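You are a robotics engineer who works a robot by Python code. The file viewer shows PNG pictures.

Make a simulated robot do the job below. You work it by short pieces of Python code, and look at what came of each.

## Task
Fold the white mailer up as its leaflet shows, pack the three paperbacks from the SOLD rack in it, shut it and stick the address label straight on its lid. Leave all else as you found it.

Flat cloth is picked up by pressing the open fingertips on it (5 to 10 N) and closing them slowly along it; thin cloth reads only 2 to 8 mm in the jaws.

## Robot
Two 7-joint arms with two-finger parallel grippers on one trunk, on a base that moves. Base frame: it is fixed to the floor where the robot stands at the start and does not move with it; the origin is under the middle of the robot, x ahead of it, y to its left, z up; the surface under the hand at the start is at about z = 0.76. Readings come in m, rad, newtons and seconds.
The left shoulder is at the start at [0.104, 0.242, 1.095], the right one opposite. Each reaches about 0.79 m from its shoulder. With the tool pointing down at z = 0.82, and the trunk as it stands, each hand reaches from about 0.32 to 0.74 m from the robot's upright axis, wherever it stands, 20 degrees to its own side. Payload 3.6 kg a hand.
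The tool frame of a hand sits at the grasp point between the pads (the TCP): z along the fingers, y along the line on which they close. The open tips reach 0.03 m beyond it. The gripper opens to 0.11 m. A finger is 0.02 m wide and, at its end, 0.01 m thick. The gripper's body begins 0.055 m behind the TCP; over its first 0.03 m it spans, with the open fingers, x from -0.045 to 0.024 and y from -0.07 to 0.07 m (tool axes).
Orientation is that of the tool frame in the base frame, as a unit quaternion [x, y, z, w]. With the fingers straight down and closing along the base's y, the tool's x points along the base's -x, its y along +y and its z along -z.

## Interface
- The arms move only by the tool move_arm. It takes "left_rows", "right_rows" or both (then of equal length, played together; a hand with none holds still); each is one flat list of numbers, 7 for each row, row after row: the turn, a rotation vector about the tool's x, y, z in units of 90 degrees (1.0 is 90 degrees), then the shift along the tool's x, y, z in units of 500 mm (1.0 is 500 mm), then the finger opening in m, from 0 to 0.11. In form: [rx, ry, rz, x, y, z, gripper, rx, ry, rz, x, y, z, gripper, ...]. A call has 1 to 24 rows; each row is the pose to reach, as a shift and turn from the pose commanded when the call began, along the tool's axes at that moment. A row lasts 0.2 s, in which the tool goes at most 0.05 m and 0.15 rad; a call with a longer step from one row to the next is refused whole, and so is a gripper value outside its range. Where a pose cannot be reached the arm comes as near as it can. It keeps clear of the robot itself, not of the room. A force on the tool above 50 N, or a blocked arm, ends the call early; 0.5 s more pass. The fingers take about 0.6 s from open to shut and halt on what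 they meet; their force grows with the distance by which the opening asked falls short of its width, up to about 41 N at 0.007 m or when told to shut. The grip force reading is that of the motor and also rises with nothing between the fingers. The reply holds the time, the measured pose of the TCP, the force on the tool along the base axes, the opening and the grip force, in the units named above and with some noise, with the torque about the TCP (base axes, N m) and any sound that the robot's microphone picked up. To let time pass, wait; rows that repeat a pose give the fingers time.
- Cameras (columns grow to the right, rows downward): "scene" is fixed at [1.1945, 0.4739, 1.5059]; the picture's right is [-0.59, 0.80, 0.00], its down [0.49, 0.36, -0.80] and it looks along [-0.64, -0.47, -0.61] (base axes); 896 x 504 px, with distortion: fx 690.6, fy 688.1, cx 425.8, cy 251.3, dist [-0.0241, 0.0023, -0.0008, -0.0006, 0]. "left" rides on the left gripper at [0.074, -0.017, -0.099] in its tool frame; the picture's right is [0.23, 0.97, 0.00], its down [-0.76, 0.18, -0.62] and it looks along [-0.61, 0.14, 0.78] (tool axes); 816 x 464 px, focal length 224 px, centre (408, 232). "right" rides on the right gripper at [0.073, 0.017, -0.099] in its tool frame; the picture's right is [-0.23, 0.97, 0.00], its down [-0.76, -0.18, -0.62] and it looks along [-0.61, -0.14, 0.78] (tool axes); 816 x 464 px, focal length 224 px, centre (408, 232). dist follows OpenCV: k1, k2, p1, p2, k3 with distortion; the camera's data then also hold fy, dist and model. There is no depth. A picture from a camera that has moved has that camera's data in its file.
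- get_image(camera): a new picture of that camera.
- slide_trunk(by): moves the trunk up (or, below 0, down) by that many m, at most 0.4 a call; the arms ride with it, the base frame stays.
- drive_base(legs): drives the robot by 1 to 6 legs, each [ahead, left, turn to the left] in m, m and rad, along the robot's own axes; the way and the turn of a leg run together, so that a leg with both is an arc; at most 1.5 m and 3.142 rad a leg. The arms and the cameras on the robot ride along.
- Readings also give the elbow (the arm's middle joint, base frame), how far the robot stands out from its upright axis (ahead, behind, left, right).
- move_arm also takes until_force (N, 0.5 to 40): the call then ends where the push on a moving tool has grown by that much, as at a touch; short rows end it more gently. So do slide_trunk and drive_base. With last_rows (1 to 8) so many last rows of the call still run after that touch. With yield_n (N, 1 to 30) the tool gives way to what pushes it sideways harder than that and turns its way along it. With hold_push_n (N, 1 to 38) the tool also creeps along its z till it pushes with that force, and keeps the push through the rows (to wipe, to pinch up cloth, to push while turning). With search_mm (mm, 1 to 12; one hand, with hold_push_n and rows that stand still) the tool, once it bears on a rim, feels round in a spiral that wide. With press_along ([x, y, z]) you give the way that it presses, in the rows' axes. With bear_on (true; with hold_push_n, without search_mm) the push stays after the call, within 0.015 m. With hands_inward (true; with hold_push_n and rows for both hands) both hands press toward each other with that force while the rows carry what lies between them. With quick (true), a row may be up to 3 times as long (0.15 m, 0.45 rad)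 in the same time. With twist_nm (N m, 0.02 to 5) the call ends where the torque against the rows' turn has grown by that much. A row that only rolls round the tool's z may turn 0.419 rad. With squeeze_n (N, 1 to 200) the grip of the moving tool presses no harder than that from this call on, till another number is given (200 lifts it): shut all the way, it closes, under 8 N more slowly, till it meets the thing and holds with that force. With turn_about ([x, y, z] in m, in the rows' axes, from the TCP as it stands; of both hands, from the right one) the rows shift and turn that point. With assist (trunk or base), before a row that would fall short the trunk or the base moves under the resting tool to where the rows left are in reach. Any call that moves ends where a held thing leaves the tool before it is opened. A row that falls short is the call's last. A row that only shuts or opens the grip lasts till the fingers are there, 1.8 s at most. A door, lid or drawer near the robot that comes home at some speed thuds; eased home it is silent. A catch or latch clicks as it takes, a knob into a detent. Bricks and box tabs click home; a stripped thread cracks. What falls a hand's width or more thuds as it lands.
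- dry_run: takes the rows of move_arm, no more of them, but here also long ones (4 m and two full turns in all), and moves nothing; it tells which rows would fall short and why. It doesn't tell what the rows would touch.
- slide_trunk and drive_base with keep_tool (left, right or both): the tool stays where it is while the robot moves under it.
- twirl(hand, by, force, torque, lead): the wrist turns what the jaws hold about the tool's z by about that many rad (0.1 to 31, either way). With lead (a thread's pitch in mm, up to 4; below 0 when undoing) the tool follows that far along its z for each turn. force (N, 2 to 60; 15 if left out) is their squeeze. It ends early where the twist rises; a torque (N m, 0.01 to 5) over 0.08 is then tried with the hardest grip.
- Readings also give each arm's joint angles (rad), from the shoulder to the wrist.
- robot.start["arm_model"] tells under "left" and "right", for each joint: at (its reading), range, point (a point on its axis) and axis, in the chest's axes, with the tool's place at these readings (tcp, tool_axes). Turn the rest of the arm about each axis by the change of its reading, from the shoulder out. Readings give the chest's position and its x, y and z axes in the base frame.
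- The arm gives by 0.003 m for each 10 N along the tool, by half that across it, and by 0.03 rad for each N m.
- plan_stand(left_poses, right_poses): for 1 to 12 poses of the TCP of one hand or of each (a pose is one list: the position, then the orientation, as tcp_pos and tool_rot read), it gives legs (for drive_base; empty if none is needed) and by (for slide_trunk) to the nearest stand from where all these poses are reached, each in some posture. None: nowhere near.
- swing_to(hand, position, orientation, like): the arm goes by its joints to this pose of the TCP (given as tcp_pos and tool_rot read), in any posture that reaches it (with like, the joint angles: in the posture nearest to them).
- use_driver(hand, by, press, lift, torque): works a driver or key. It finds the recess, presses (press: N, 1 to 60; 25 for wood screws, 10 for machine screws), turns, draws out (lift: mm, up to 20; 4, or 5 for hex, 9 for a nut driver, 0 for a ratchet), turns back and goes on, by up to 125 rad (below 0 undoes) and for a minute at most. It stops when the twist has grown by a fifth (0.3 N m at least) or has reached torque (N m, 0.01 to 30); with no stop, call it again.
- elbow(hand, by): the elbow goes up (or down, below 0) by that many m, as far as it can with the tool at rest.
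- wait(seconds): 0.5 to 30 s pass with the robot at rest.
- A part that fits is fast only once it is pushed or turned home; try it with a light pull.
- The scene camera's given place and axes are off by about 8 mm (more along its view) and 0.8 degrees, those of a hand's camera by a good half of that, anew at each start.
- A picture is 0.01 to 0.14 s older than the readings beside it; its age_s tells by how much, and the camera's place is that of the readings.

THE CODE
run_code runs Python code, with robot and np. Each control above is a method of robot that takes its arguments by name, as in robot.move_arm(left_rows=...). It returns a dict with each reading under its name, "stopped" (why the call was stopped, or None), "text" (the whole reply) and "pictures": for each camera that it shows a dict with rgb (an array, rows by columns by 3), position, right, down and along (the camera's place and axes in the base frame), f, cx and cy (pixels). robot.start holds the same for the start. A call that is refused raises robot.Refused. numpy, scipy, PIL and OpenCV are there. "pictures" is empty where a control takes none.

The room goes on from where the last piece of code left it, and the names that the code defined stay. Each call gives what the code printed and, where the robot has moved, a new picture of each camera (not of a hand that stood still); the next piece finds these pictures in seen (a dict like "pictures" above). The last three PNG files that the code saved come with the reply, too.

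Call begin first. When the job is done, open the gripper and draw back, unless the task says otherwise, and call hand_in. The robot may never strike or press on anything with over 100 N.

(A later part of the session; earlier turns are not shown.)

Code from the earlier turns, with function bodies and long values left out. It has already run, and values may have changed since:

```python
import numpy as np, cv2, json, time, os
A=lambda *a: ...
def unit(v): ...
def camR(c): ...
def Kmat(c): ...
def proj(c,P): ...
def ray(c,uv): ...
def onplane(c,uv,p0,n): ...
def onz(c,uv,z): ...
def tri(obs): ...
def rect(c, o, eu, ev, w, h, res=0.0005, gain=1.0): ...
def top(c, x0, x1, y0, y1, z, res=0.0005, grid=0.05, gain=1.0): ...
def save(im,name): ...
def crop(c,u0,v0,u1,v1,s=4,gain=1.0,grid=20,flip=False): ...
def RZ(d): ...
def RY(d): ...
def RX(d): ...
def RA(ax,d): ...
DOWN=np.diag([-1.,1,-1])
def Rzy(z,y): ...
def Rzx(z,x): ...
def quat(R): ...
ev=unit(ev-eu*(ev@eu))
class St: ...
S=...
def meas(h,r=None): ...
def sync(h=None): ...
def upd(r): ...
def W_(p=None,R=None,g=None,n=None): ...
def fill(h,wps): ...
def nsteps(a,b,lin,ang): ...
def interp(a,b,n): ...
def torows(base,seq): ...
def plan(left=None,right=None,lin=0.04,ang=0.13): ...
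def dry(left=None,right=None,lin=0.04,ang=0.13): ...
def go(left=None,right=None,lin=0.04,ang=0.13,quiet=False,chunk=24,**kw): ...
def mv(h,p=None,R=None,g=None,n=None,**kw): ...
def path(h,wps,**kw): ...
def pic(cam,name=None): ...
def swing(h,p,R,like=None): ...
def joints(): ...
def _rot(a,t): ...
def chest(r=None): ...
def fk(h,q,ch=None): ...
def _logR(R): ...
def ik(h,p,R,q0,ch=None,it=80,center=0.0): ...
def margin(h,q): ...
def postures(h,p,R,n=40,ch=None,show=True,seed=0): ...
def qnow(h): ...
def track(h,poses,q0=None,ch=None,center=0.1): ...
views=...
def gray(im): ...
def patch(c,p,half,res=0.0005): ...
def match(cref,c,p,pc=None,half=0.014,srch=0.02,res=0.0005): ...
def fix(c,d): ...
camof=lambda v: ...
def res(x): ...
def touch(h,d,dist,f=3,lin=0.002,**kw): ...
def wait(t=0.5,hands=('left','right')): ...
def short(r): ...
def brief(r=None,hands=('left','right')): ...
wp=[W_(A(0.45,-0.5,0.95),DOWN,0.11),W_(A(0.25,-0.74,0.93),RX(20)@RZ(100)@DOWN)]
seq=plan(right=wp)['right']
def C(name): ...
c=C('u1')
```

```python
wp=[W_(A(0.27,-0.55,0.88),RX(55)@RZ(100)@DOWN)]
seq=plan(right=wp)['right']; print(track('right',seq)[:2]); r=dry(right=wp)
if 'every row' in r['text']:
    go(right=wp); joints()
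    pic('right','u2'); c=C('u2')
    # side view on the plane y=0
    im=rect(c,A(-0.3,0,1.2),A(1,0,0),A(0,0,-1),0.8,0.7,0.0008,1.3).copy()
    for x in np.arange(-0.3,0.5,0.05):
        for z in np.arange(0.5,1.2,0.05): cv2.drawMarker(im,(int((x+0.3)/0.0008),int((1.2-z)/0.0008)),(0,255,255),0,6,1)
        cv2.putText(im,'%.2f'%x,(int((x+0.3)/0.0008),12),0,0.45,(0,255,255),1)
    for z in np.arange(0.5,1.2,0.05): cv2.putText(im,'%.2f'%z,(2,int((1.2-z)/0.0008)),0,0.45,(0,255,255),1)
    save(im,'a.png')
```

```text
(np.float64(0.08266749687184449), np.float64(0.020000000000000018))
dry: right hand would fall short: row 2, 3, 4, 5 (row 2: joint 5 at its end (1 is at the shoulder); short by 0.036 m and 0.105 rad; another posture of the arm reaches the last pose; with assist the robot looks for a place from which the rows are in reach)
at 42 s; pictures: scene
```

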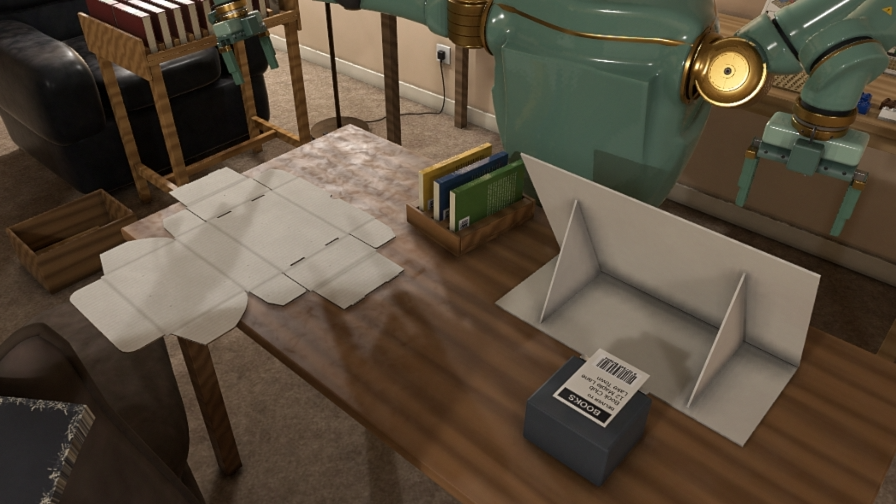

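```python
best=None
for p in [A(0.30,-0.55,0.85),A(0.35,-0.5,0.85),A(0.35,-0.45,0.85)]:
  for t in (50,40,30):
    for yaw in (110,125):
        R=RZ(yaw)@RY(-t)@DOWN
        wp=[W_(A(0.35,-0.55,0.9),RZ(100)@DOWN),W_(p,R)]
        w,mm,_=track('right',plan(right=wp)['right']); print(p,t,yaw,round(w,3),round(mm,2))
```

```text
[ 0.3  -0.55  0.85] 50 110 0.085 0.02
[ 0.3  -0.55  0.85] 50 125 0.054 0.02
[ 0.3  -0.55  0.85] 40 110 0.007 0.02
[ 0.3  -0.55  0.85] 40 125 0.01 0.02
[ 0.3  -0.55  0.85] 30 110 0.0 0.17
[ 0.3  -0.55  0.85] 30 125 0.0 0.18
[ 0.35 -0.5   0.85] 50 110 0.042 0.02
[ 0.35 -0.5   0.85] 50 125 0.049 0.02
[ 0.35 -0.5   0.85] 40 110 0.001 0.02
[ 0.35 -0.5   0.85] 40 125 0.006 0.02
[ 0.35 -0.5   0.85] 30 110 0.0 0.21
[ 0.35 -0.5   0.85] 30 125 0.0 0.2
[ 0.35 -0.45  0.85] 50 110 0.026 0.02
[ 0.35 -0.45  0.85] 50 125 0.035 0.02
[ 0.35 -0.45  0.85] 40 110 0.0 0.07
[ 0.35 -0.45  0.85] 40 125 0.0 0.05
[ 0.35 -0.45  0.85] 30 110 0.0 0.25
[ 0.35 -0.45  0.85] 30 125 0.0 0.25
at 42 s; pictures: none, as the robot has not moved
```

```python
wp=[W_(A(0.35,-0.55,0.9),RZ(100)@DOWN),W_(A(0.33,-0.48,0.85),RZ(115)@RY(-32)@DOWN)]
r=dry(right=wp)
if 'every row' in r['text']:
    go(right=wp); joints()
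    pic('right','u2'); c=C('u2')
    im=rect(c,A(-0.3,0,1.2),A(1,0,0),A(0,0,-1),0.8,0.7,0.0008,1.3).copy()
    for x in np.arange(-0.3,0.5,0.05):
        for z in np.arange(0.5,1.2,0.05): cv2.drawMarker(im,(int((x+0.3)/0.0008),int((1.2-z)/0.0008)),(0,255,255),0,6,1)
        cv2.putText(im,'%.2f'%x,(int((x+0.3)/0.0008),12),0,0.45,(0,255,255),1)
    for z in np.arange(0.5,1.2,0.05): cv2.putText(im,'%.2f'%z,(2,int((1.2-z)/0.0008)),0,0.45,(0,255,255),1)
    save(im,'a.png')
```

```text
dry: every row is in reach
R p [ 0.3296 -0.478   0.8511] z [-0.22  0.48 -0.85] y [-0.91 -0.42 -0.  ] F [0.1, 0.2, -0.3] w 0.1101 gf 0.0
left [0.646, 2.421, -0.38, 2.358, 2.649, -1.377, 0.689] elbow [0.0445, 0.4565, 1.3082]
right [1.696, 1.712, -1.712, 1.759, 2.649, -1.869, -1.433] elbow [0.0907, -0.5576, 1.0863]
base [0.0012, -0.0021, 0.002] chest [0.0883, -0.0001, 1.0925] travel [-0.208, 0.555] out [0.43, 0.277, 0.53, 0.631]
at 45 s; pictures: scene, right, a.png
```

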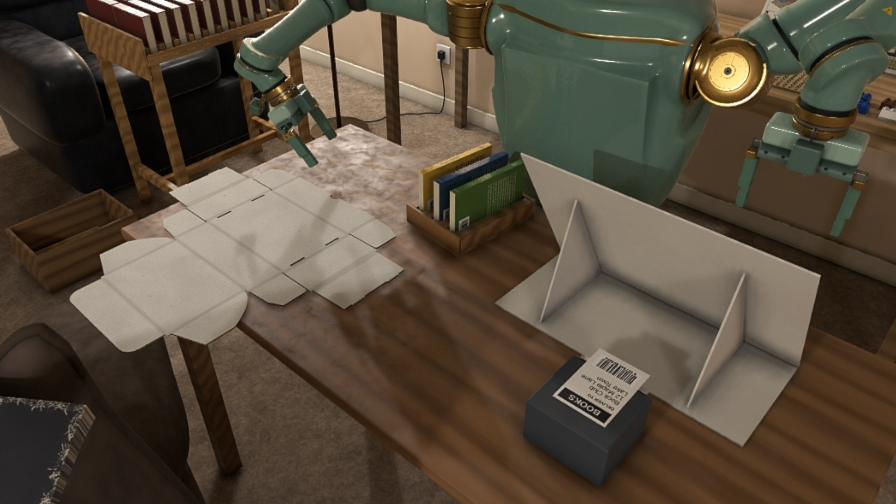

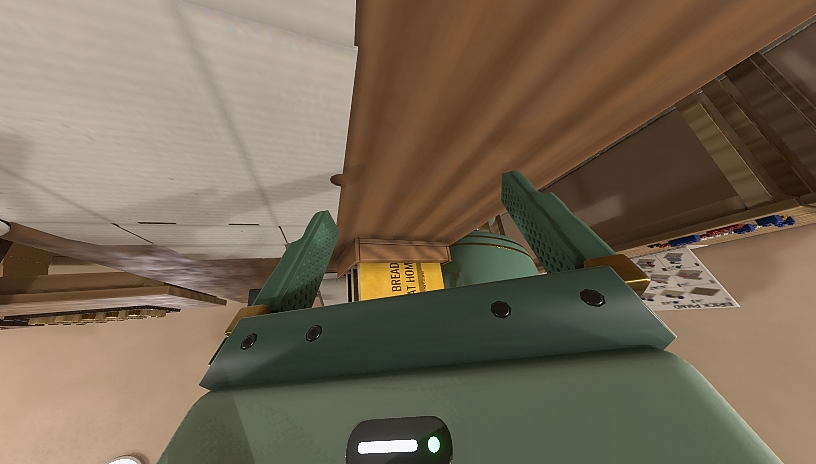

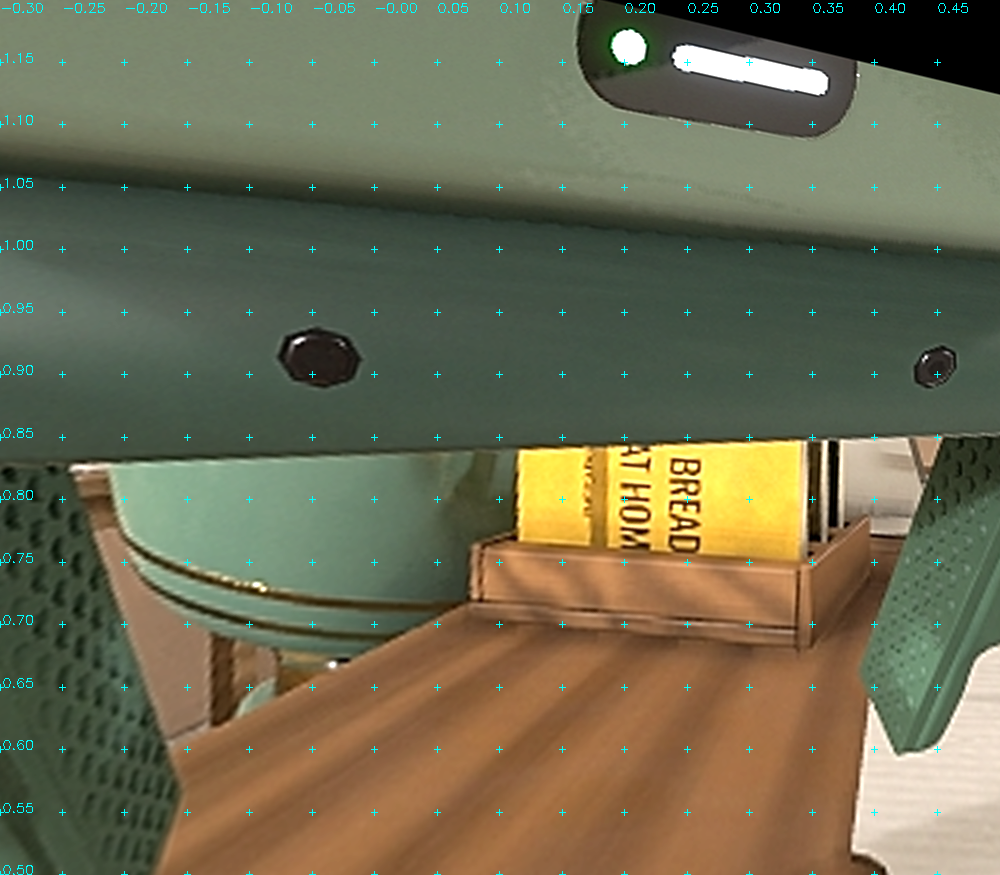

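```python
def drive(legs,**kw):
    r=upd(robot.drive_base(legs=[[float(x) for x in l] for l in legs],**kw)); sync(); brief(r); joints(); return r
def trunk(by,**kw):
    r=upd(robot.slide_trunk(by=float(by),**kw)); sync(); brief(r); joints(); return r
go(right=[W_(A(0.38,-0.45,0.98),RZ(90)@DOWN)])
drive([[-0.15,0,0]])
for p,R in [(A(0.28,0.28,0.95),RY(-40)@DOWN),(A(0.27,0.28,0.98),RY(-35)@DOWN)]:
    print(track('left',plan(left=[W_(p,R)])['left'])[:2]); postures('left',p,R,20)
```

```text
R p [ 0.3813 -0.4505  0.9803] z [ 0.    0.01 -1.  ] y [-1.  0. -0.] F [-0.6, -0.1, -0.3] w 0.1101 gf 0.0
L p [0.1627 0.3968 1.0218] z [ 0.  0. -1.] y [0. 1. 0.] F [0.0, -0.5, -0.3] w 0.1097 gf 0.0
R p [ 0.2333 -0.4506  0.9798] z [ 0.    0.01 -1.  ] y [-1.    0.01 -0.  ] F [0.1, 0.4, -0.4] w 0.1101 gf 0.0
left [0.649, 2.423, -0.38, 2.358, 2.653, -1.379, 0.688] elbow [-0.1071, 0.4569, 1.3089]
right [1.799, 1.62, -1.265, 2.082, 2.548, -2.283, -0.257] elbow [-0.0287, -0.5547, 1.095]
base [-0.1447, 0.0008, 0.001] chest [-0.06, -0.0004, 1.0919] travel [-0.206, 0.557] out [0.452, 0.301, 0.529, 0.618]
(np.float64(0.03942154364304986), np.float64(0.020000000000000018))
(np.float64(0.030894673030102526), np.float64(0.020000000000000018))
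at 48 s; pictures: scene, right, left
```

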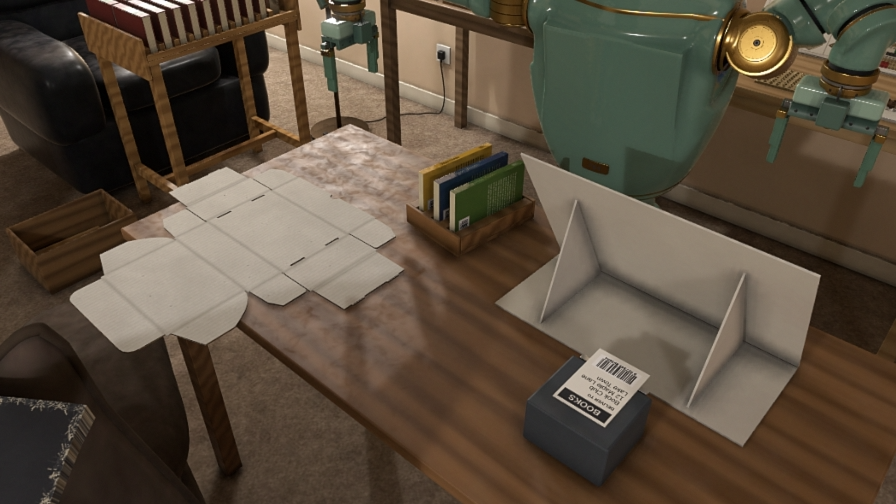

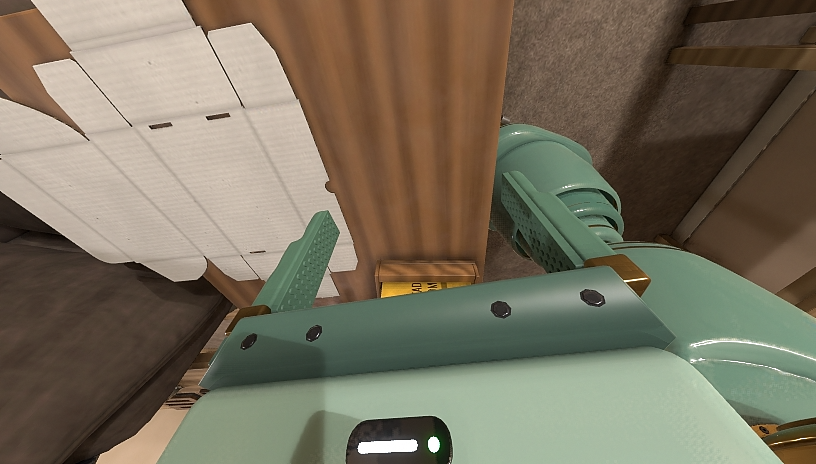

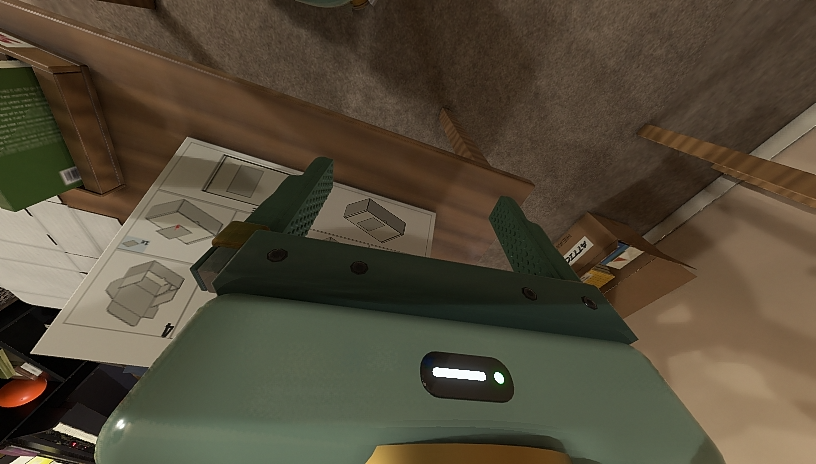

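```python
p,R=A(0.32,0.30,1.01),RY(-30)@DOWN
print(track('left',plan(left=[W_(p,R)])['left'])[:2]); r=dry(left=[W_(p,R)])
if 'every row' in r['text']:
    mv('left',p,R); joints(); pic('left','l1')
    c=C('l1'); eu2=unit(A(-0.111,-0.993,0)); ev2=unit(ev-eu2*(ev@eu2))
    o2=A(0.316,0.485,0.762)-ev2*0.30
    save(rect(c,o2-0.01*eu2-0.01*ev2,eu2,ev2,0.44,0.32,0.0003,1.6),'a.png')
    mv('left',A(0.30,0.24,0.93),RY(-25)@DOWN); pic('left','l2')
    c=C('l2'); save(rect(c,o2-0.01*eu2-0.01*ev2,eu2,ev2,0.44,0.32,0.0003,1.6),'b.png')
```

```text
(np.float64(1.641036298373775e-07), np.float64(0.141543124677733))
dry: every row is in reach
L p [0.3211 0.3019 1.0109] z [ 0.5   0.   -0.87] y [-0.  1.  0.] F [0.0, 0.4, 0.7] w 0.1097 gf 0.1
left [0.096, 2.346, 0.195, 2.347, 1.848, -0.857, 1.332] elbow [0.0252, 0.461, 1.3053]
right [1.799, 1.62, -1.265, 2.082, 2.55, -2.285, -0.255] elbow [-0.0286, -0.5525, 1.0936]
base [-0.1445, 0.0008, 0.001] chest [-0.0603, -0.0001, 1.0917] travel [-0.206, 0.557] out [0.493, 0.3, 0.538, 0.618]
L p [0.3003 0.2415 0.9321] z [ 0.42 -0.   -0.91] y [-0.  1. -0.] F [1.1, -0.5, 0.4] w 0.1097 gf 0.0
at 52 s; pictures: scene, left, a.png, b.png
```

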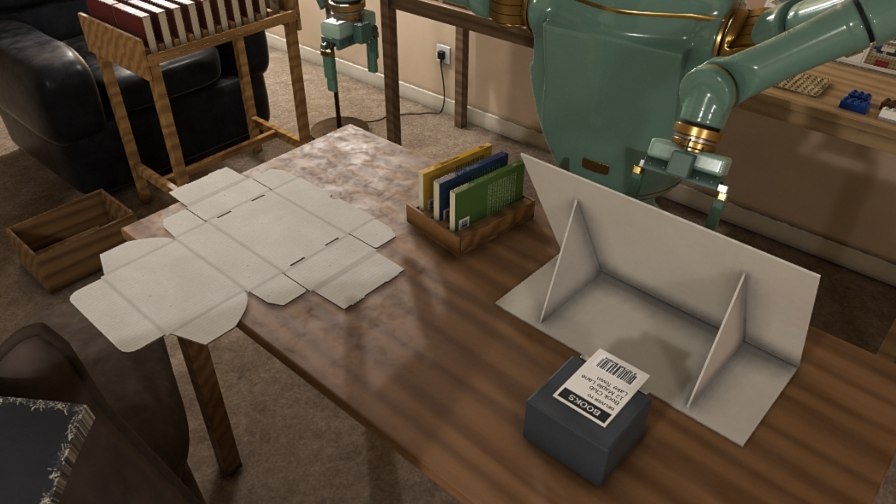

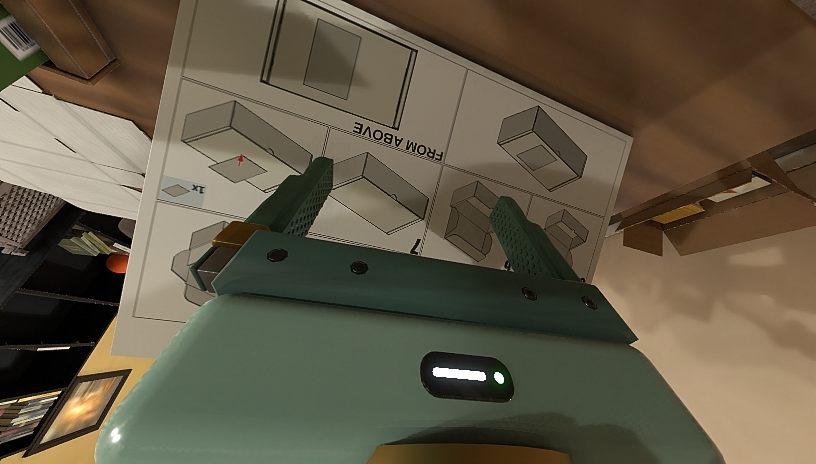

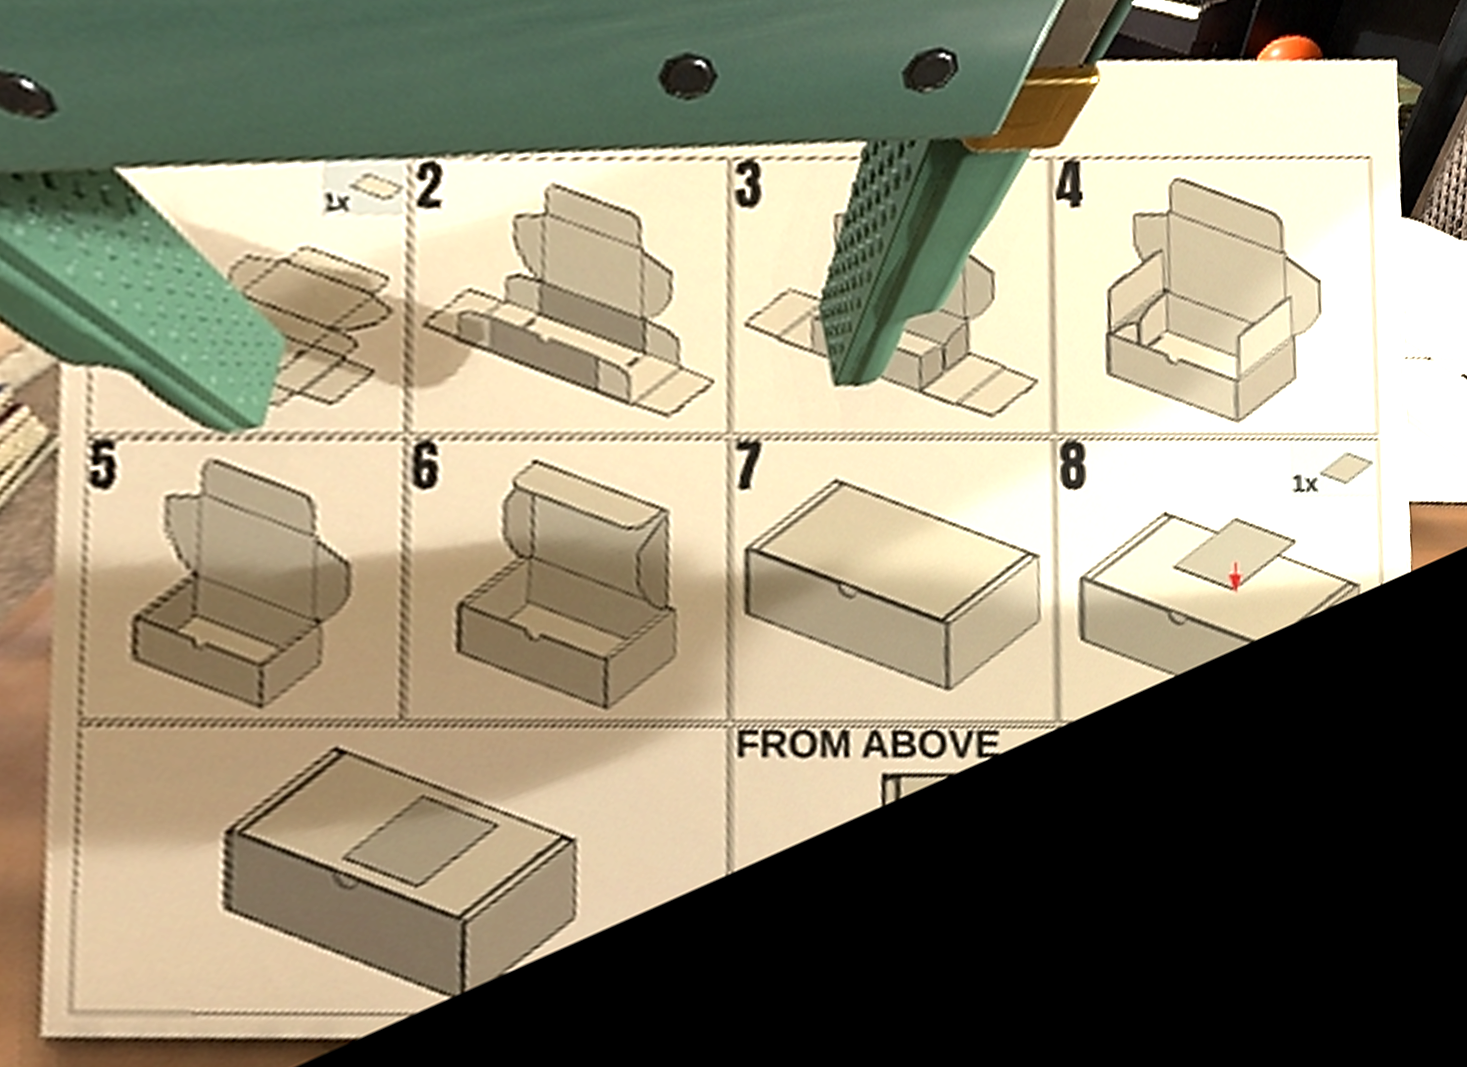

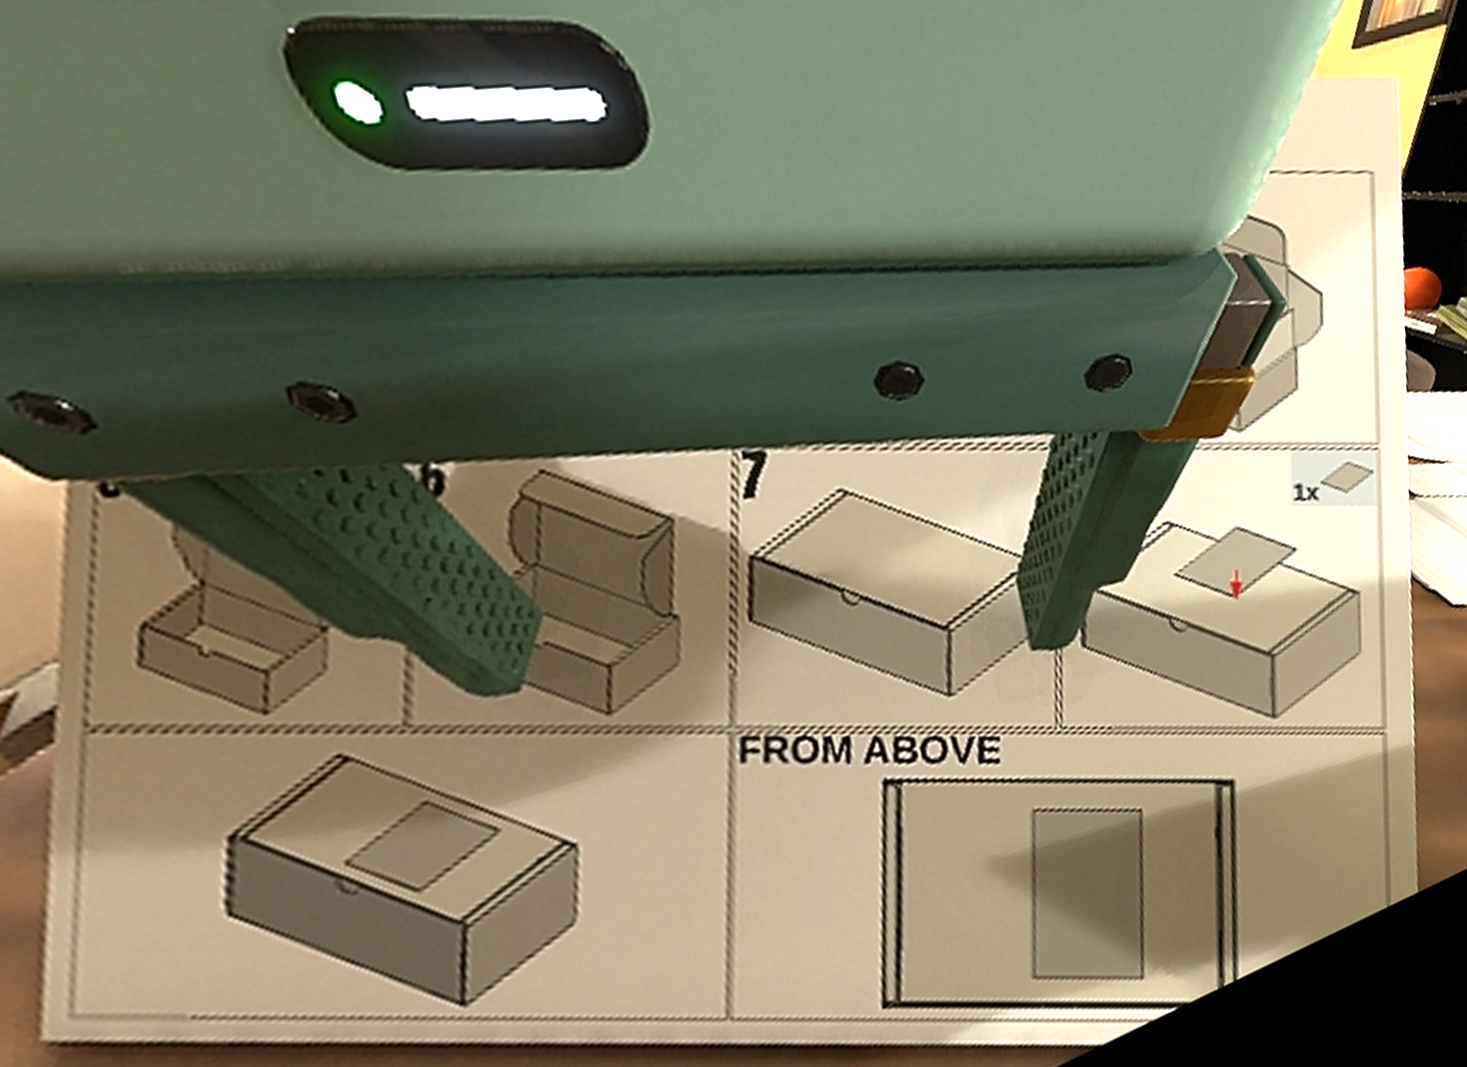

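```python
go(left=[W_(A(0.27,0.24,1.0),RY(-15)@DOWN),W_(A(0.27,0.20,1.05),DOWN)])
trunk(0.10)
drive([[0,-0.26,0]])
pl_,Rl_=meas('left')
tgt=A(0.36,-0.20,1.12)
o=postures('left',tgt,DOWN,40)
```

```text
L p [0.2683 0.2016 1.0497] z [ 0.  0. -1.] y [-0.  1.  0.] F [-0.2, 0.0, -0.2] w 0.1097 gf 0.0
L p [0.269  0.201  1.1505] z [ 0. -0. -1.] y [ 0.  1. -0.] F [0.2, 0.9, -0.3] w 0.1097 gf 0.0
R p [ 0.2342 -0.4508  1.0788] z [ 0.  0. -1.] y [-1.    0.01 -0.  ] F [1.0, 1.2, 0.3] w 0.1101 gf 0.1
left [-0.34, 2.56, 0.695, 1.979, 2.765, -1.45, 1.267] elbow [0.07, 0.397, 1.4177]
right [1.18, 1.48, -0.733, 1.963, 2.541, -2.377, -0.195] elbow [-0.0249, -0.5494, 1.1832]
base [-0.1444, 0.0008, 0.001] chest [-0.0951, 0.0005, 1.1917] travel [-0.306, 0.457] out [0.472, 0.3, 0.472, 0.616]
L p [ 0.268  -0.0576  1.1507] z [ 0. -0. -1.] y [ 0.  1. -0.] F [0.5, -0.2, 0.7] w 0.1097 gf 0.0
R p [ 0.2331 -0.7085  1.08  ] z [ 0.    0.01 -1.  ] y [-1.  0. -0.] F [0.3, 0.1, -0.8] w 0.1101 gf 0.0
left [-0.34, 2.562, 0.695, 1.979, 2.765, -1.449, 1.267] elbow [0.0676, 0.1397, 1.419]
right [1.18, 1.482, -0.733, 1.963, 2.545, -2.377, -0.197] elbow [-0.0243, -0.8102, 1.1846]
base [-0.1473, -0.2606, 0.003] chest [-0.0972, -0.2594, 1.1923] travel [-0.305, 0.458] out [0.471, 0.301, 0.473, 0.616]
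[ 2.16  0.28 -1.83  1.44 -1.71  1.83 -2.63] margin 0.37 elbow [0.2  0.04 1.31]
[ 2.01  0.3  -1.62  1.44  2.53 -2.03  1.81] margin 0.34 elbow [0.21 0.05 1.28]
at 58 s; pictures: scene, right, left
```

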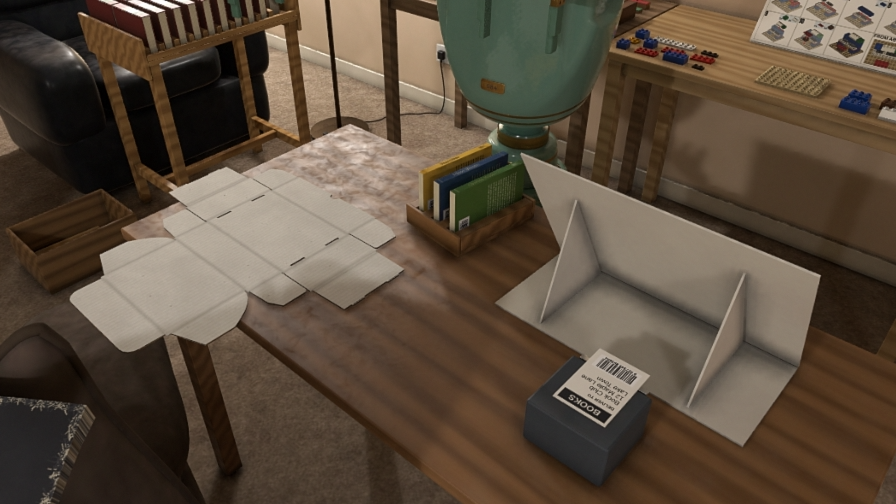

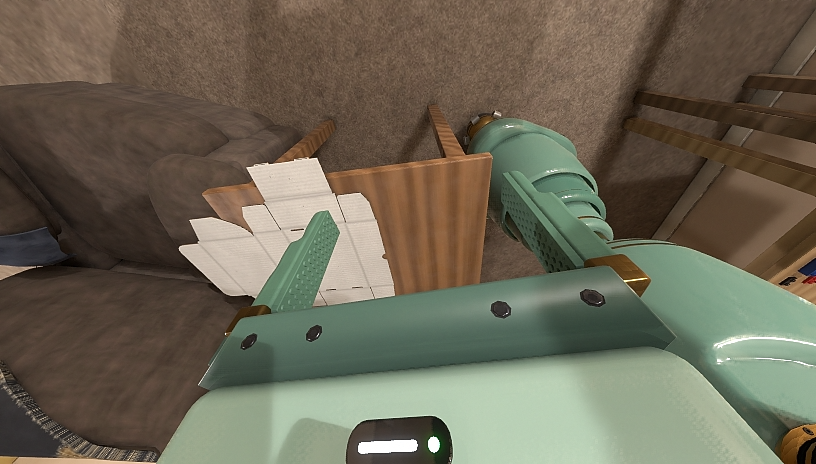

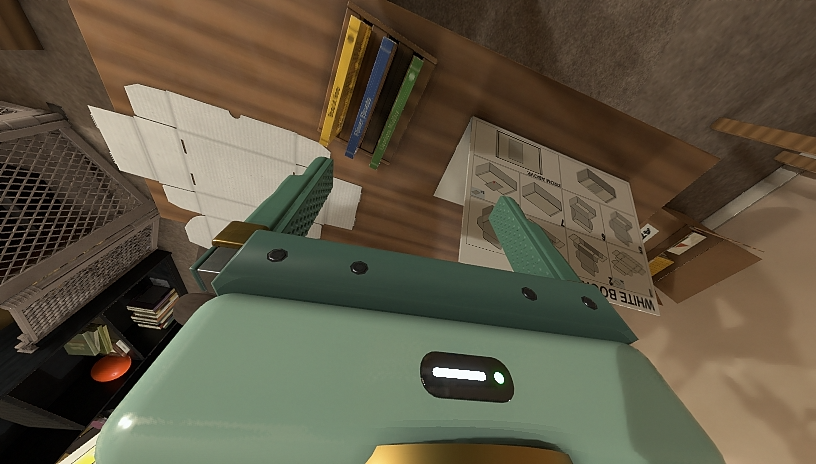

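```python
pic('right','u3'); c=C('u3')
save(top(c,-0.55,0.35,-0.75,0.05,0.10,0.001,0.05,1.4),'t.png')
tgt=A(0.34,-0.15,1.14)
q1,e=ik('left',tgt,DOWN,A(2.01,0.3,-1.62,1.44,2.53,-2.03,1.81),center=0.3); print(q1,e)
q0=qnow('left')
for t in np.linspace(0,1,9):
    f=fk('left',q0+(q1-q0)*t); print(round(t,2),f[0],f[1][:,2].round(2),'elbow',f[2][3].round(2))
```

```text
[ 2.1037  0.4639 -1.6622  1.5959  2.5937 -2.0212  1.7993] 2.414616123700637e-09
0.0 [ 0.2667 -0.0577  1.1518] [ 0. -0. -1.] elbow [0.07 0.14 1.42]
0.12 [0.273  0.0626 1.1965] [ 0.15 -0.09 -0.98] elbow [-0.01  0.21  1.4 ]
0.25 [0.2554 0.146  1.1918] [ 0.24 -0.25 -0.94] elbow [-0.07  0.26  1.34]
0.38 [0.2523 0.1724 1.1516] [ 0.26 -0.43 -0.86] elbow [-0.08  0.29  1.25]
0.5 [0.275  0.1396 1.1098] [ 0.2  -0.6  -0.78] elbow [-0.04  0.29  1.18]
0.62 [0.3078 0.0637 1.0916] [ 0.06 -0.67 -0.74] elbow [0.03 0.27 1.15]
0.75 [ 0.3298 -0.0276  1.0979] [-0.09 -0.59 -0.8 ] elbow [0.11 0.23 1.16]
0.88 [ 0.3361 -0.1054  1.1156] [-0.13 -0.36 -0.92] elbow [0.17 0.17 1.22]
1.0 [ 0.34 -0.15  1.14] [ 0. -0. -1.] elbow [0.19 0.1  1.3 ]
at 58 s; pictures: t.png
```

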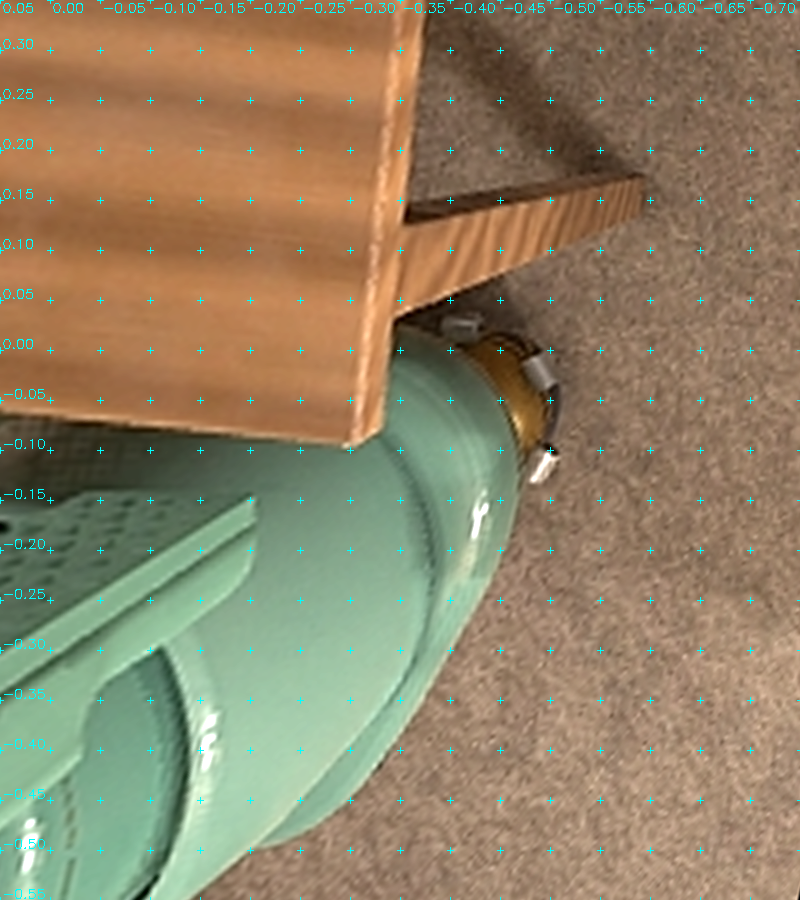

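```python
swing('left',tgt,DOWN,like=q1); joints(); pic('left','l3')
views={'l4':(A(0.40,-0.25,1.0),DOWN),'l5':(A(0.40,-0.27,0.98),RZ(-45)@DOWN),'l6':(A(0.41,-0.30,0.95),RZ(-80)@DOWN)}
for k,(p,R) in views.items():
    seq=plan(left=[W_(p,R)])['left']; w,mm,qs=track('left',seq); print(k,round(w,4),round(mm,2))
    if w<0.002:
        mv('left',p,R); pic('left',k)
joints()
```

```text
Traceback (most recent call last):
  File "code23", line 2, in <module>
    swing('left',tgt,DOWN,like=q1); joints(); pic('left','l3')
    ~~~~~^^^^^^^^^^^^^^^^^^^^^^^^^
Refused: it found no way there; nothing moved
at 58 s; pictures: scene
```

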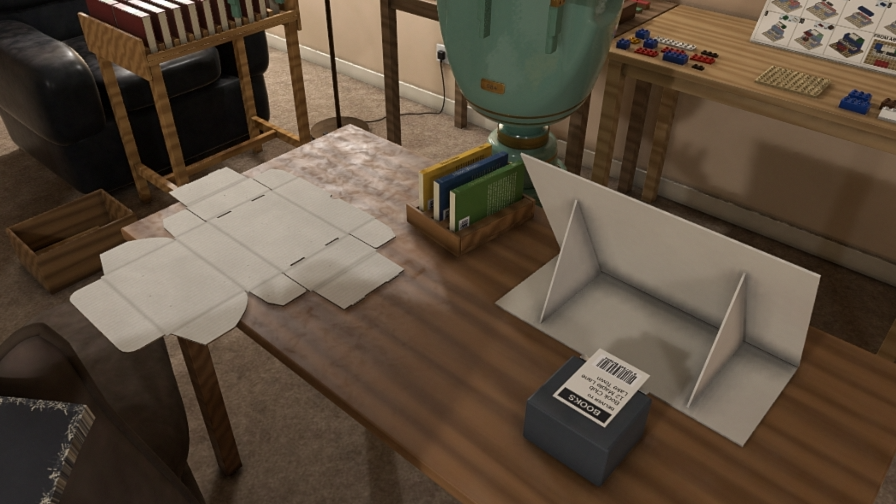

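```python
def swingcheck(h,q1,show=False):
    q0=qnow(h); Ps=np.array([fk(h,q0+(q1-q0)*t)[0] for t in np.linspace(0,1,21)])
    a,b=Ps[0],Ps[-1]; d=b-a; t=np.clip((Ps-a)@d/(d@d+1e-9),0,1)
    dev=np.linalg.norm(Ps-(a+t[:,None]*d),axis=1).max()
    return round(dev,3),round(min(a[2],b[2])-Ps[:,2].min(),3),Ps.min(0).round(2),Ps.max(0).round(2)
for p in [A(0.25,0.10,1.13),A(0.22,0.15,1.12),A(0.28,0.05,1.13),A(0.2,0.2,1.12)]:
    for R in (DOWN,RX(-30)@DOWN):
        q,e=ik('left',p,R,A(2.0,1.2,-1.6,1.9,2.5,-2.1,1.6),center=0.3); print(p,q.round(2),round(e,4),swingcheck('left',q))
```

```text
[0.25 0.1  1.13] [ 2.24  1.26 -1.74  2.    2.67 -2.26  1.57] 0.0 (np.float64(0.12), np.float64(0.025), array([ 0.18, -0.06,  1.11]), array([0.27, 0.19, 1.21]))
[0.25 0.1  1.13] [ 1.85  1.43 -1.38  1.86  2.81 -1.99  1.19] 0.0 (np.float64(0.115), np.float64(0.003), array([ 0.2 , -0.06,  1.13]), array([0.27, 0.19, 1.21]))
[0.22 0.15 1.12] [ 2.15  1.44 -1.63  2.04  2.71 -2.4   1.54] 0.0 (np.float64(0.095), np.float64(0.014), array([ 0.16, -0.06,  1.11]), array([0.27, 0.21, 1.21]))
[0.22 0.15 1.12] [ 1.84  1.58 -1.4   1.86  2.84 -2.06  1.08] 0.0051 (np.float64(0.101), np.float64(0.0), array([ 0.18, -0.06,  1.12]), array([0.27, 0.21, 1.22]))
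[0.28 0.05 1.13] [ 2.2   1.09 -1.75  1.94  2.62 -2.15  1.6 ] 0.0 (np.float64(0.157), np.float64(0.031), array([ 0.2 , -0.06,  1.1 ]), array([0.28, 0.18, 1.2 ]))
[0.28 0.05 1.13] [ 1.82  1.28 -1.36  1.85  2.72 -1.89  1.25] 0.0 (np.float64(0.149), np.float64(0.007), array([ 0.22, -0.06,  1.12]), array([0.28, 0.18, 1.21]))
[0.2  0.2  1.12] [ 1.95  1.57 -1.4   2.    2.75 -2.52  1.47] 0.0 (np.float64(0.092), np.float64(0.005), array([ 0.15, -0.06,  1.12]), array([0.27, 0.23, 1.22]))
[0.2  0.2  1.12] [ 1.27  1.7  -0.9   1.8   2.84 -2.03  0.89] 0.019 (np.float64(0.093), np.float64(0.0), array([ 0.19, -0.06,  1.11]), array([0.27, 0.21, 1.21]))
at 58 s; pictures: none, as the robot has not moved
```

```python
p=A(0.25,0.10,1.13); q,e=ik('left',p,DOWN,A(2.0,1.2,-1.6,1.9,2.5,-2.1,1.6),center=0.3)
swing('left',p,DOWN,like=q); joints()
views={'l3':(A(0.34,-0.18,1.12),DOWN),'l4':(A(0.38,-0.28,1.0),DOWN),'l5':(A(0.37,-0.30,0.98),RZ(-45)@DOWN),'l6':(A(0.38,-0.32,0.96),RZ(-80)@DOWN)}
for k,(p,R) in views.items():
    seq=plan(left=[W_(p,R)])['left']; w,mm,qs=track('left',seq); print(k,round(w,4),round(mm,2))
    if w<0.002:
        mv('left',p,R); pic('left',k)
joints()
```

```text
L p [0.2491 0.0998 1.1306] z [-0. -0. -1.] y [-0.  1. -0.] F [-0.2, -0.5, -0.2] w 0.1097 gf 0.1
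left [2.136, 1.272, -1.655, 2.009, 2.658, -2.276, 1.587] elbow [0.0287, 0.2724, 1.2434]
right [1.025, 1.464, -0.597, 1.962, 2.519, -2.375, -0.201] elbow [-0.0234, -0.8084, 1.1844]
base [-0.1473, -0.2605, 0.003] chest [-0.0986, -0.2605, 1.2004] travel [-0.305, 0.458] out [0.452, 0.301, 0.598, 0.616]
l3 0.0 0.24
L p [ 0.3411 -0.179   1.1173] z [ 0.    0.01 -1.  ] y [-0.    1.    0.01] F [0.2, 0.1, -0.2] w 0.1097 gf 0.1
l4 0.0 0.41
L p [ 0.3788 -0.2786  0.9988] z [ 0.  0. -1.] y [-0.  1.  0.] F [-0.1, 0.3, 0.6] w 0.1097 gf 0.1
l5 0.0 0.4
L p [ 0.372  -0.2999  0.9781] z [-0.  0. -1.] y [0.71 0.7  0.  ] F [0.3, 0.1, 0.0] w 0.1097 gf 0.0
l6 0.0 0.31
L p [ 0.3824 -0.3205  0.9586] z [-0.  0. -1.] y [0.99 0.16 0.  ] F [1.1, 0.0, -0.7] w 0.1097 gf 0.0
left [1.545, -0.096, -1.461, 1.014, 1.997, -1.943, 0.325] elbow [0.2282, -0.0763, 1.1479]
right [1.031, 1.466, -0.595, 1.962, 2.525, -2.382, -0.195] elbow [-0.0251, -0.8088, 1.1846]
base [-0.1473, -0.2605, 0.003] chest [-0.0981, -0.2601, 1.197] travel [-0.313, 0.45] out [0.601, 0.301, 0.3, 0.617]
at 69 s; pictures: scene, left
```

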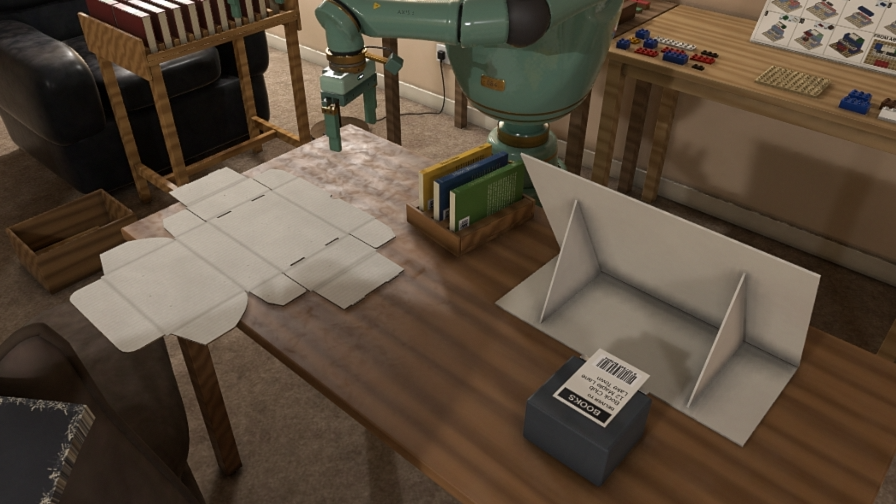

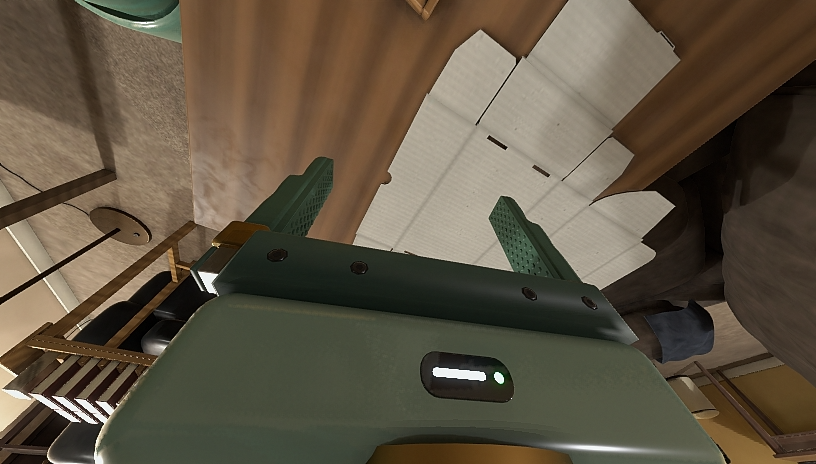

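```python
drive([[0,0,-0.21],[0.118,0.010,0]])
pic('left','l7'); pic('right','u4')
c=C('u4'); save(top(c,-0.45,0.35,-0.75,0.05,0.10,0.001,0.05,1.4),'t.png')
```

```text
L p [ 0.4748 -0.4431  0.9583] z [ 0.  0. -1.] y [ 1.   -0.04  0.  ] F [-0.4, -0.2, -0.2] w 0.1097 gf 0.2
R p [ 0.2486 -0.7925  1.0805] z [ 0.    0.01 -1.  ] y [-0.98  0.21 -0.  ] F [-0.4, 0.5, -0.7] w 0.1101 gf 0.1
left [1.545, -0.096, -1.461, 1.019, 1.995, -1.941, 0.33] elbow [0.3728, -0.1727, 1.1476]
right [1.031, 1.466, -0.595, 1.962, 2.525, -2.382, -0.195] elbow [-0.0276, -0.8406, 1.1827]
base [-0.0302, -0.2733, -0.21] chest [0.0176, -0.2833, 1.1971] travel [-0.311, 0.452] out [0.6, 0.315, 0.3, 0.617]
at 73 s; pictures: scene, right, left, t.png
```

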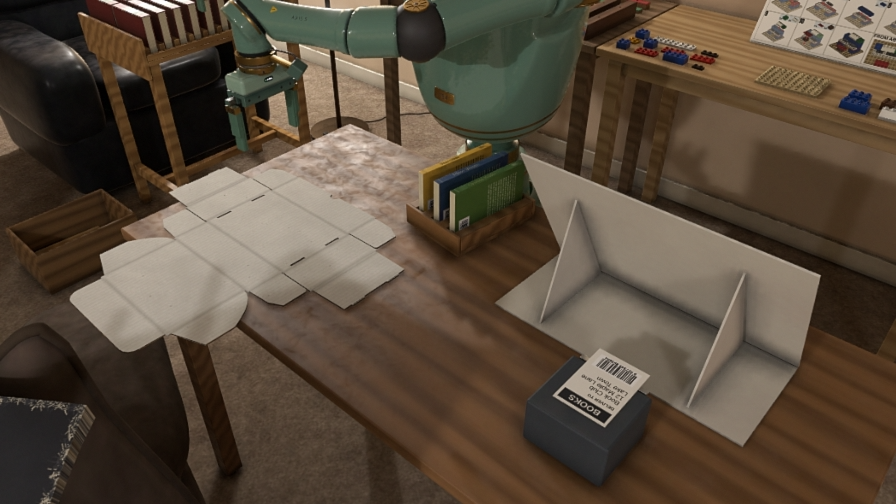

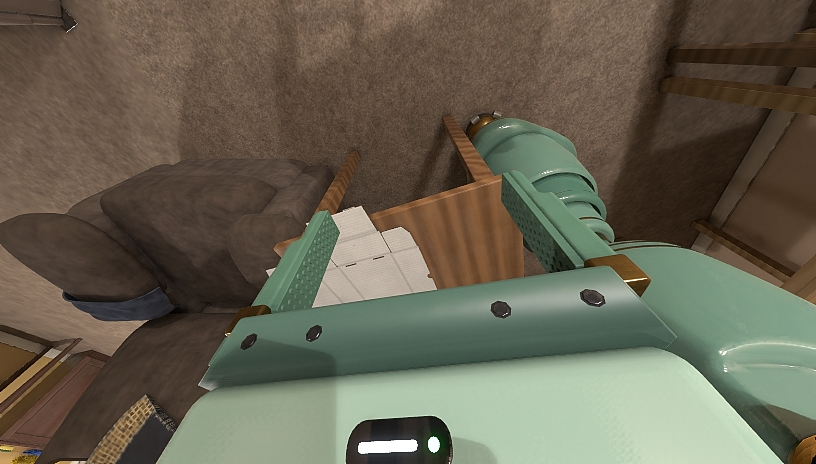

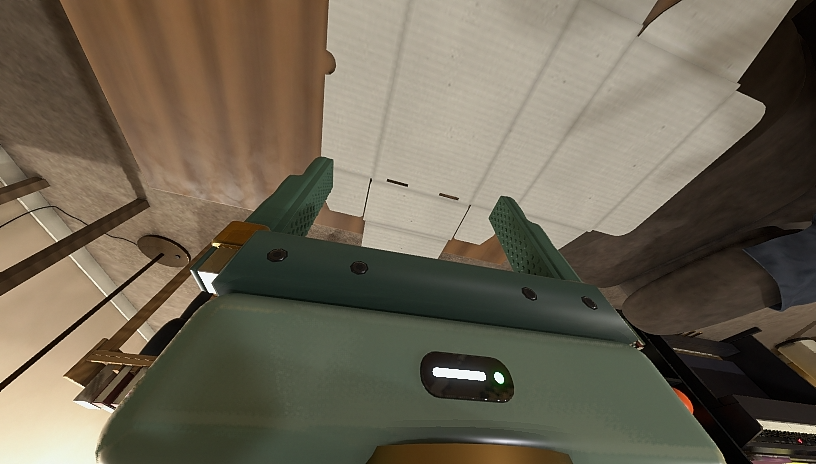

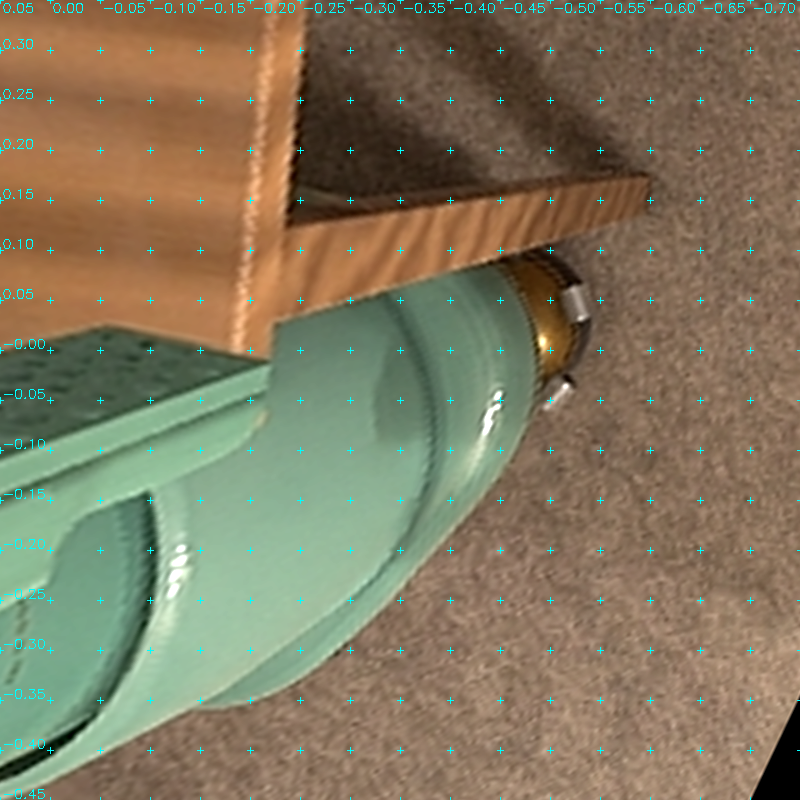

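```python
go(left=[W_(A(0.44,-0.33,1.04),RZ(-60)@DOWN)],right=[W_(A(0.35,-0.65,1.06),RZ(60)@DOWN)])
trunk(-0.09)
views={'l8':(A(0.50,-0.33,0.93),RZ(-10)@DOWN),'l9':(A(0.53,-0.35,0.93),RZ(-100)@DOWN),'l10':(A(0.45,-0.36,0.87),RZ(-30)@DOWN),'l11':(A(0.50,-0.30,0.94),RZ(40)@DOWN)}
for k,(p,R) in views.items():
    seq=plan(left=[W_(p,R)])['left']; w,mm,qs=track('left',seq); print(k,round(w,4),round(mm,2))
    if w<0.002:
        mv('left',p,R,quiet=True); pic('left',k)
mv('left',A(0.48,-0.25,0.97),RZ(-60)@DOWN)
views={'m10':(A(0.46,-0.50,0.93),RZ(80)@DOWN),'m11':(A(0.48,-0.48,0.90),RZ(0)@DOWN)}
for k,(p,R) in views.items():
    seq=plan(right=[W_(p,R)])['right']; w,mm,qs=track('right',seq); print(k,round(w,4),round(mm,2))
    if w<0.002:
        mv('right',p,R,quiet=True); pic('right',k)
joints()
save(np.hstack([crop(S.pics['m11'],290,150,560,280,3,1.5,10),crop(S.pics['m9'],370,170,460,300,3,1.5,10)]),'a.png')
```

```text
L p [ 0.4387 -0.3279  1.0391] z [-0. -0. -1.] y [ 0.87  0.49 -0.  ] F [-0.4, 0.6, 0.7] w 0.1097 gf 0.1
R p [ 0.3484 -0.65    1.0608] z [ 0. -0. -1.] y [-0.86  0.5  -0.  ] F [0.6, -0.3, 0.1] w 0.1101 gf 0.1
L p [ 0.4397 -0.3289  0.9503] z [-0.  0. -1.] y [ 0.87  0.49 -0.  ] F [0.7, -0.6, 0.0] w 0.1097 gf 0.2
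R p [ 0.3497 -0.6519  0.9716] z [-0.  0. -1.] y [-0.86  0.5   0.  ] F [-0.7, 0.4, -0.1] w 0.1101 gf 0.1
left [2.046, 0.346, -1.749, 1.782, 2.313, -1.724, 1.084] elbow [0.4218, -0.0422, 1.1736]
right [1.791, 1.105, -1.37, 2.065, 2.423, -2.171, 0.476] elbow [0.1257, -0.825, 1.1082]
base [-0.0303, -0.2732, -0.21] chest [0.0485, -0.2902, 1.1086] travel [-0.221, 0.542] out [0.532, 0.315, 0.379, 0.576]
l8 0.0 0.56
l9 0.0 0.58
l10 0.0 0.64
l11 0.0 0.41
L p [ 0.4799 -0.249   0.9688] z [ 0.   -0.01 -1.  ] y [ 0.86  0.5  -0.  ] F [0.4, 0.3, -0.4] w 0.1097 gf 0.1
m10 0.0 0.49
m11 0.0 0.64
left [2.054, 0.586, -1.71, 1.831, 2.351, -1.833, 0.972] elbow [0.4103, 0.0327, 1.1684]
right [1.815, 0.426, -1.641, 1.573, 2.159, -1.826, 1.51] elbow [0.2859, -0.691, 1.1045]
base [-0.0303, -0.2732, -0.21] chest [0.0492, -0.2906, 1.1078] travel [-0.221, 0.542] out [0.598, 0.315, 0.454, 0.408]
at 93 s; pictures: scene, right, left, a.png
```

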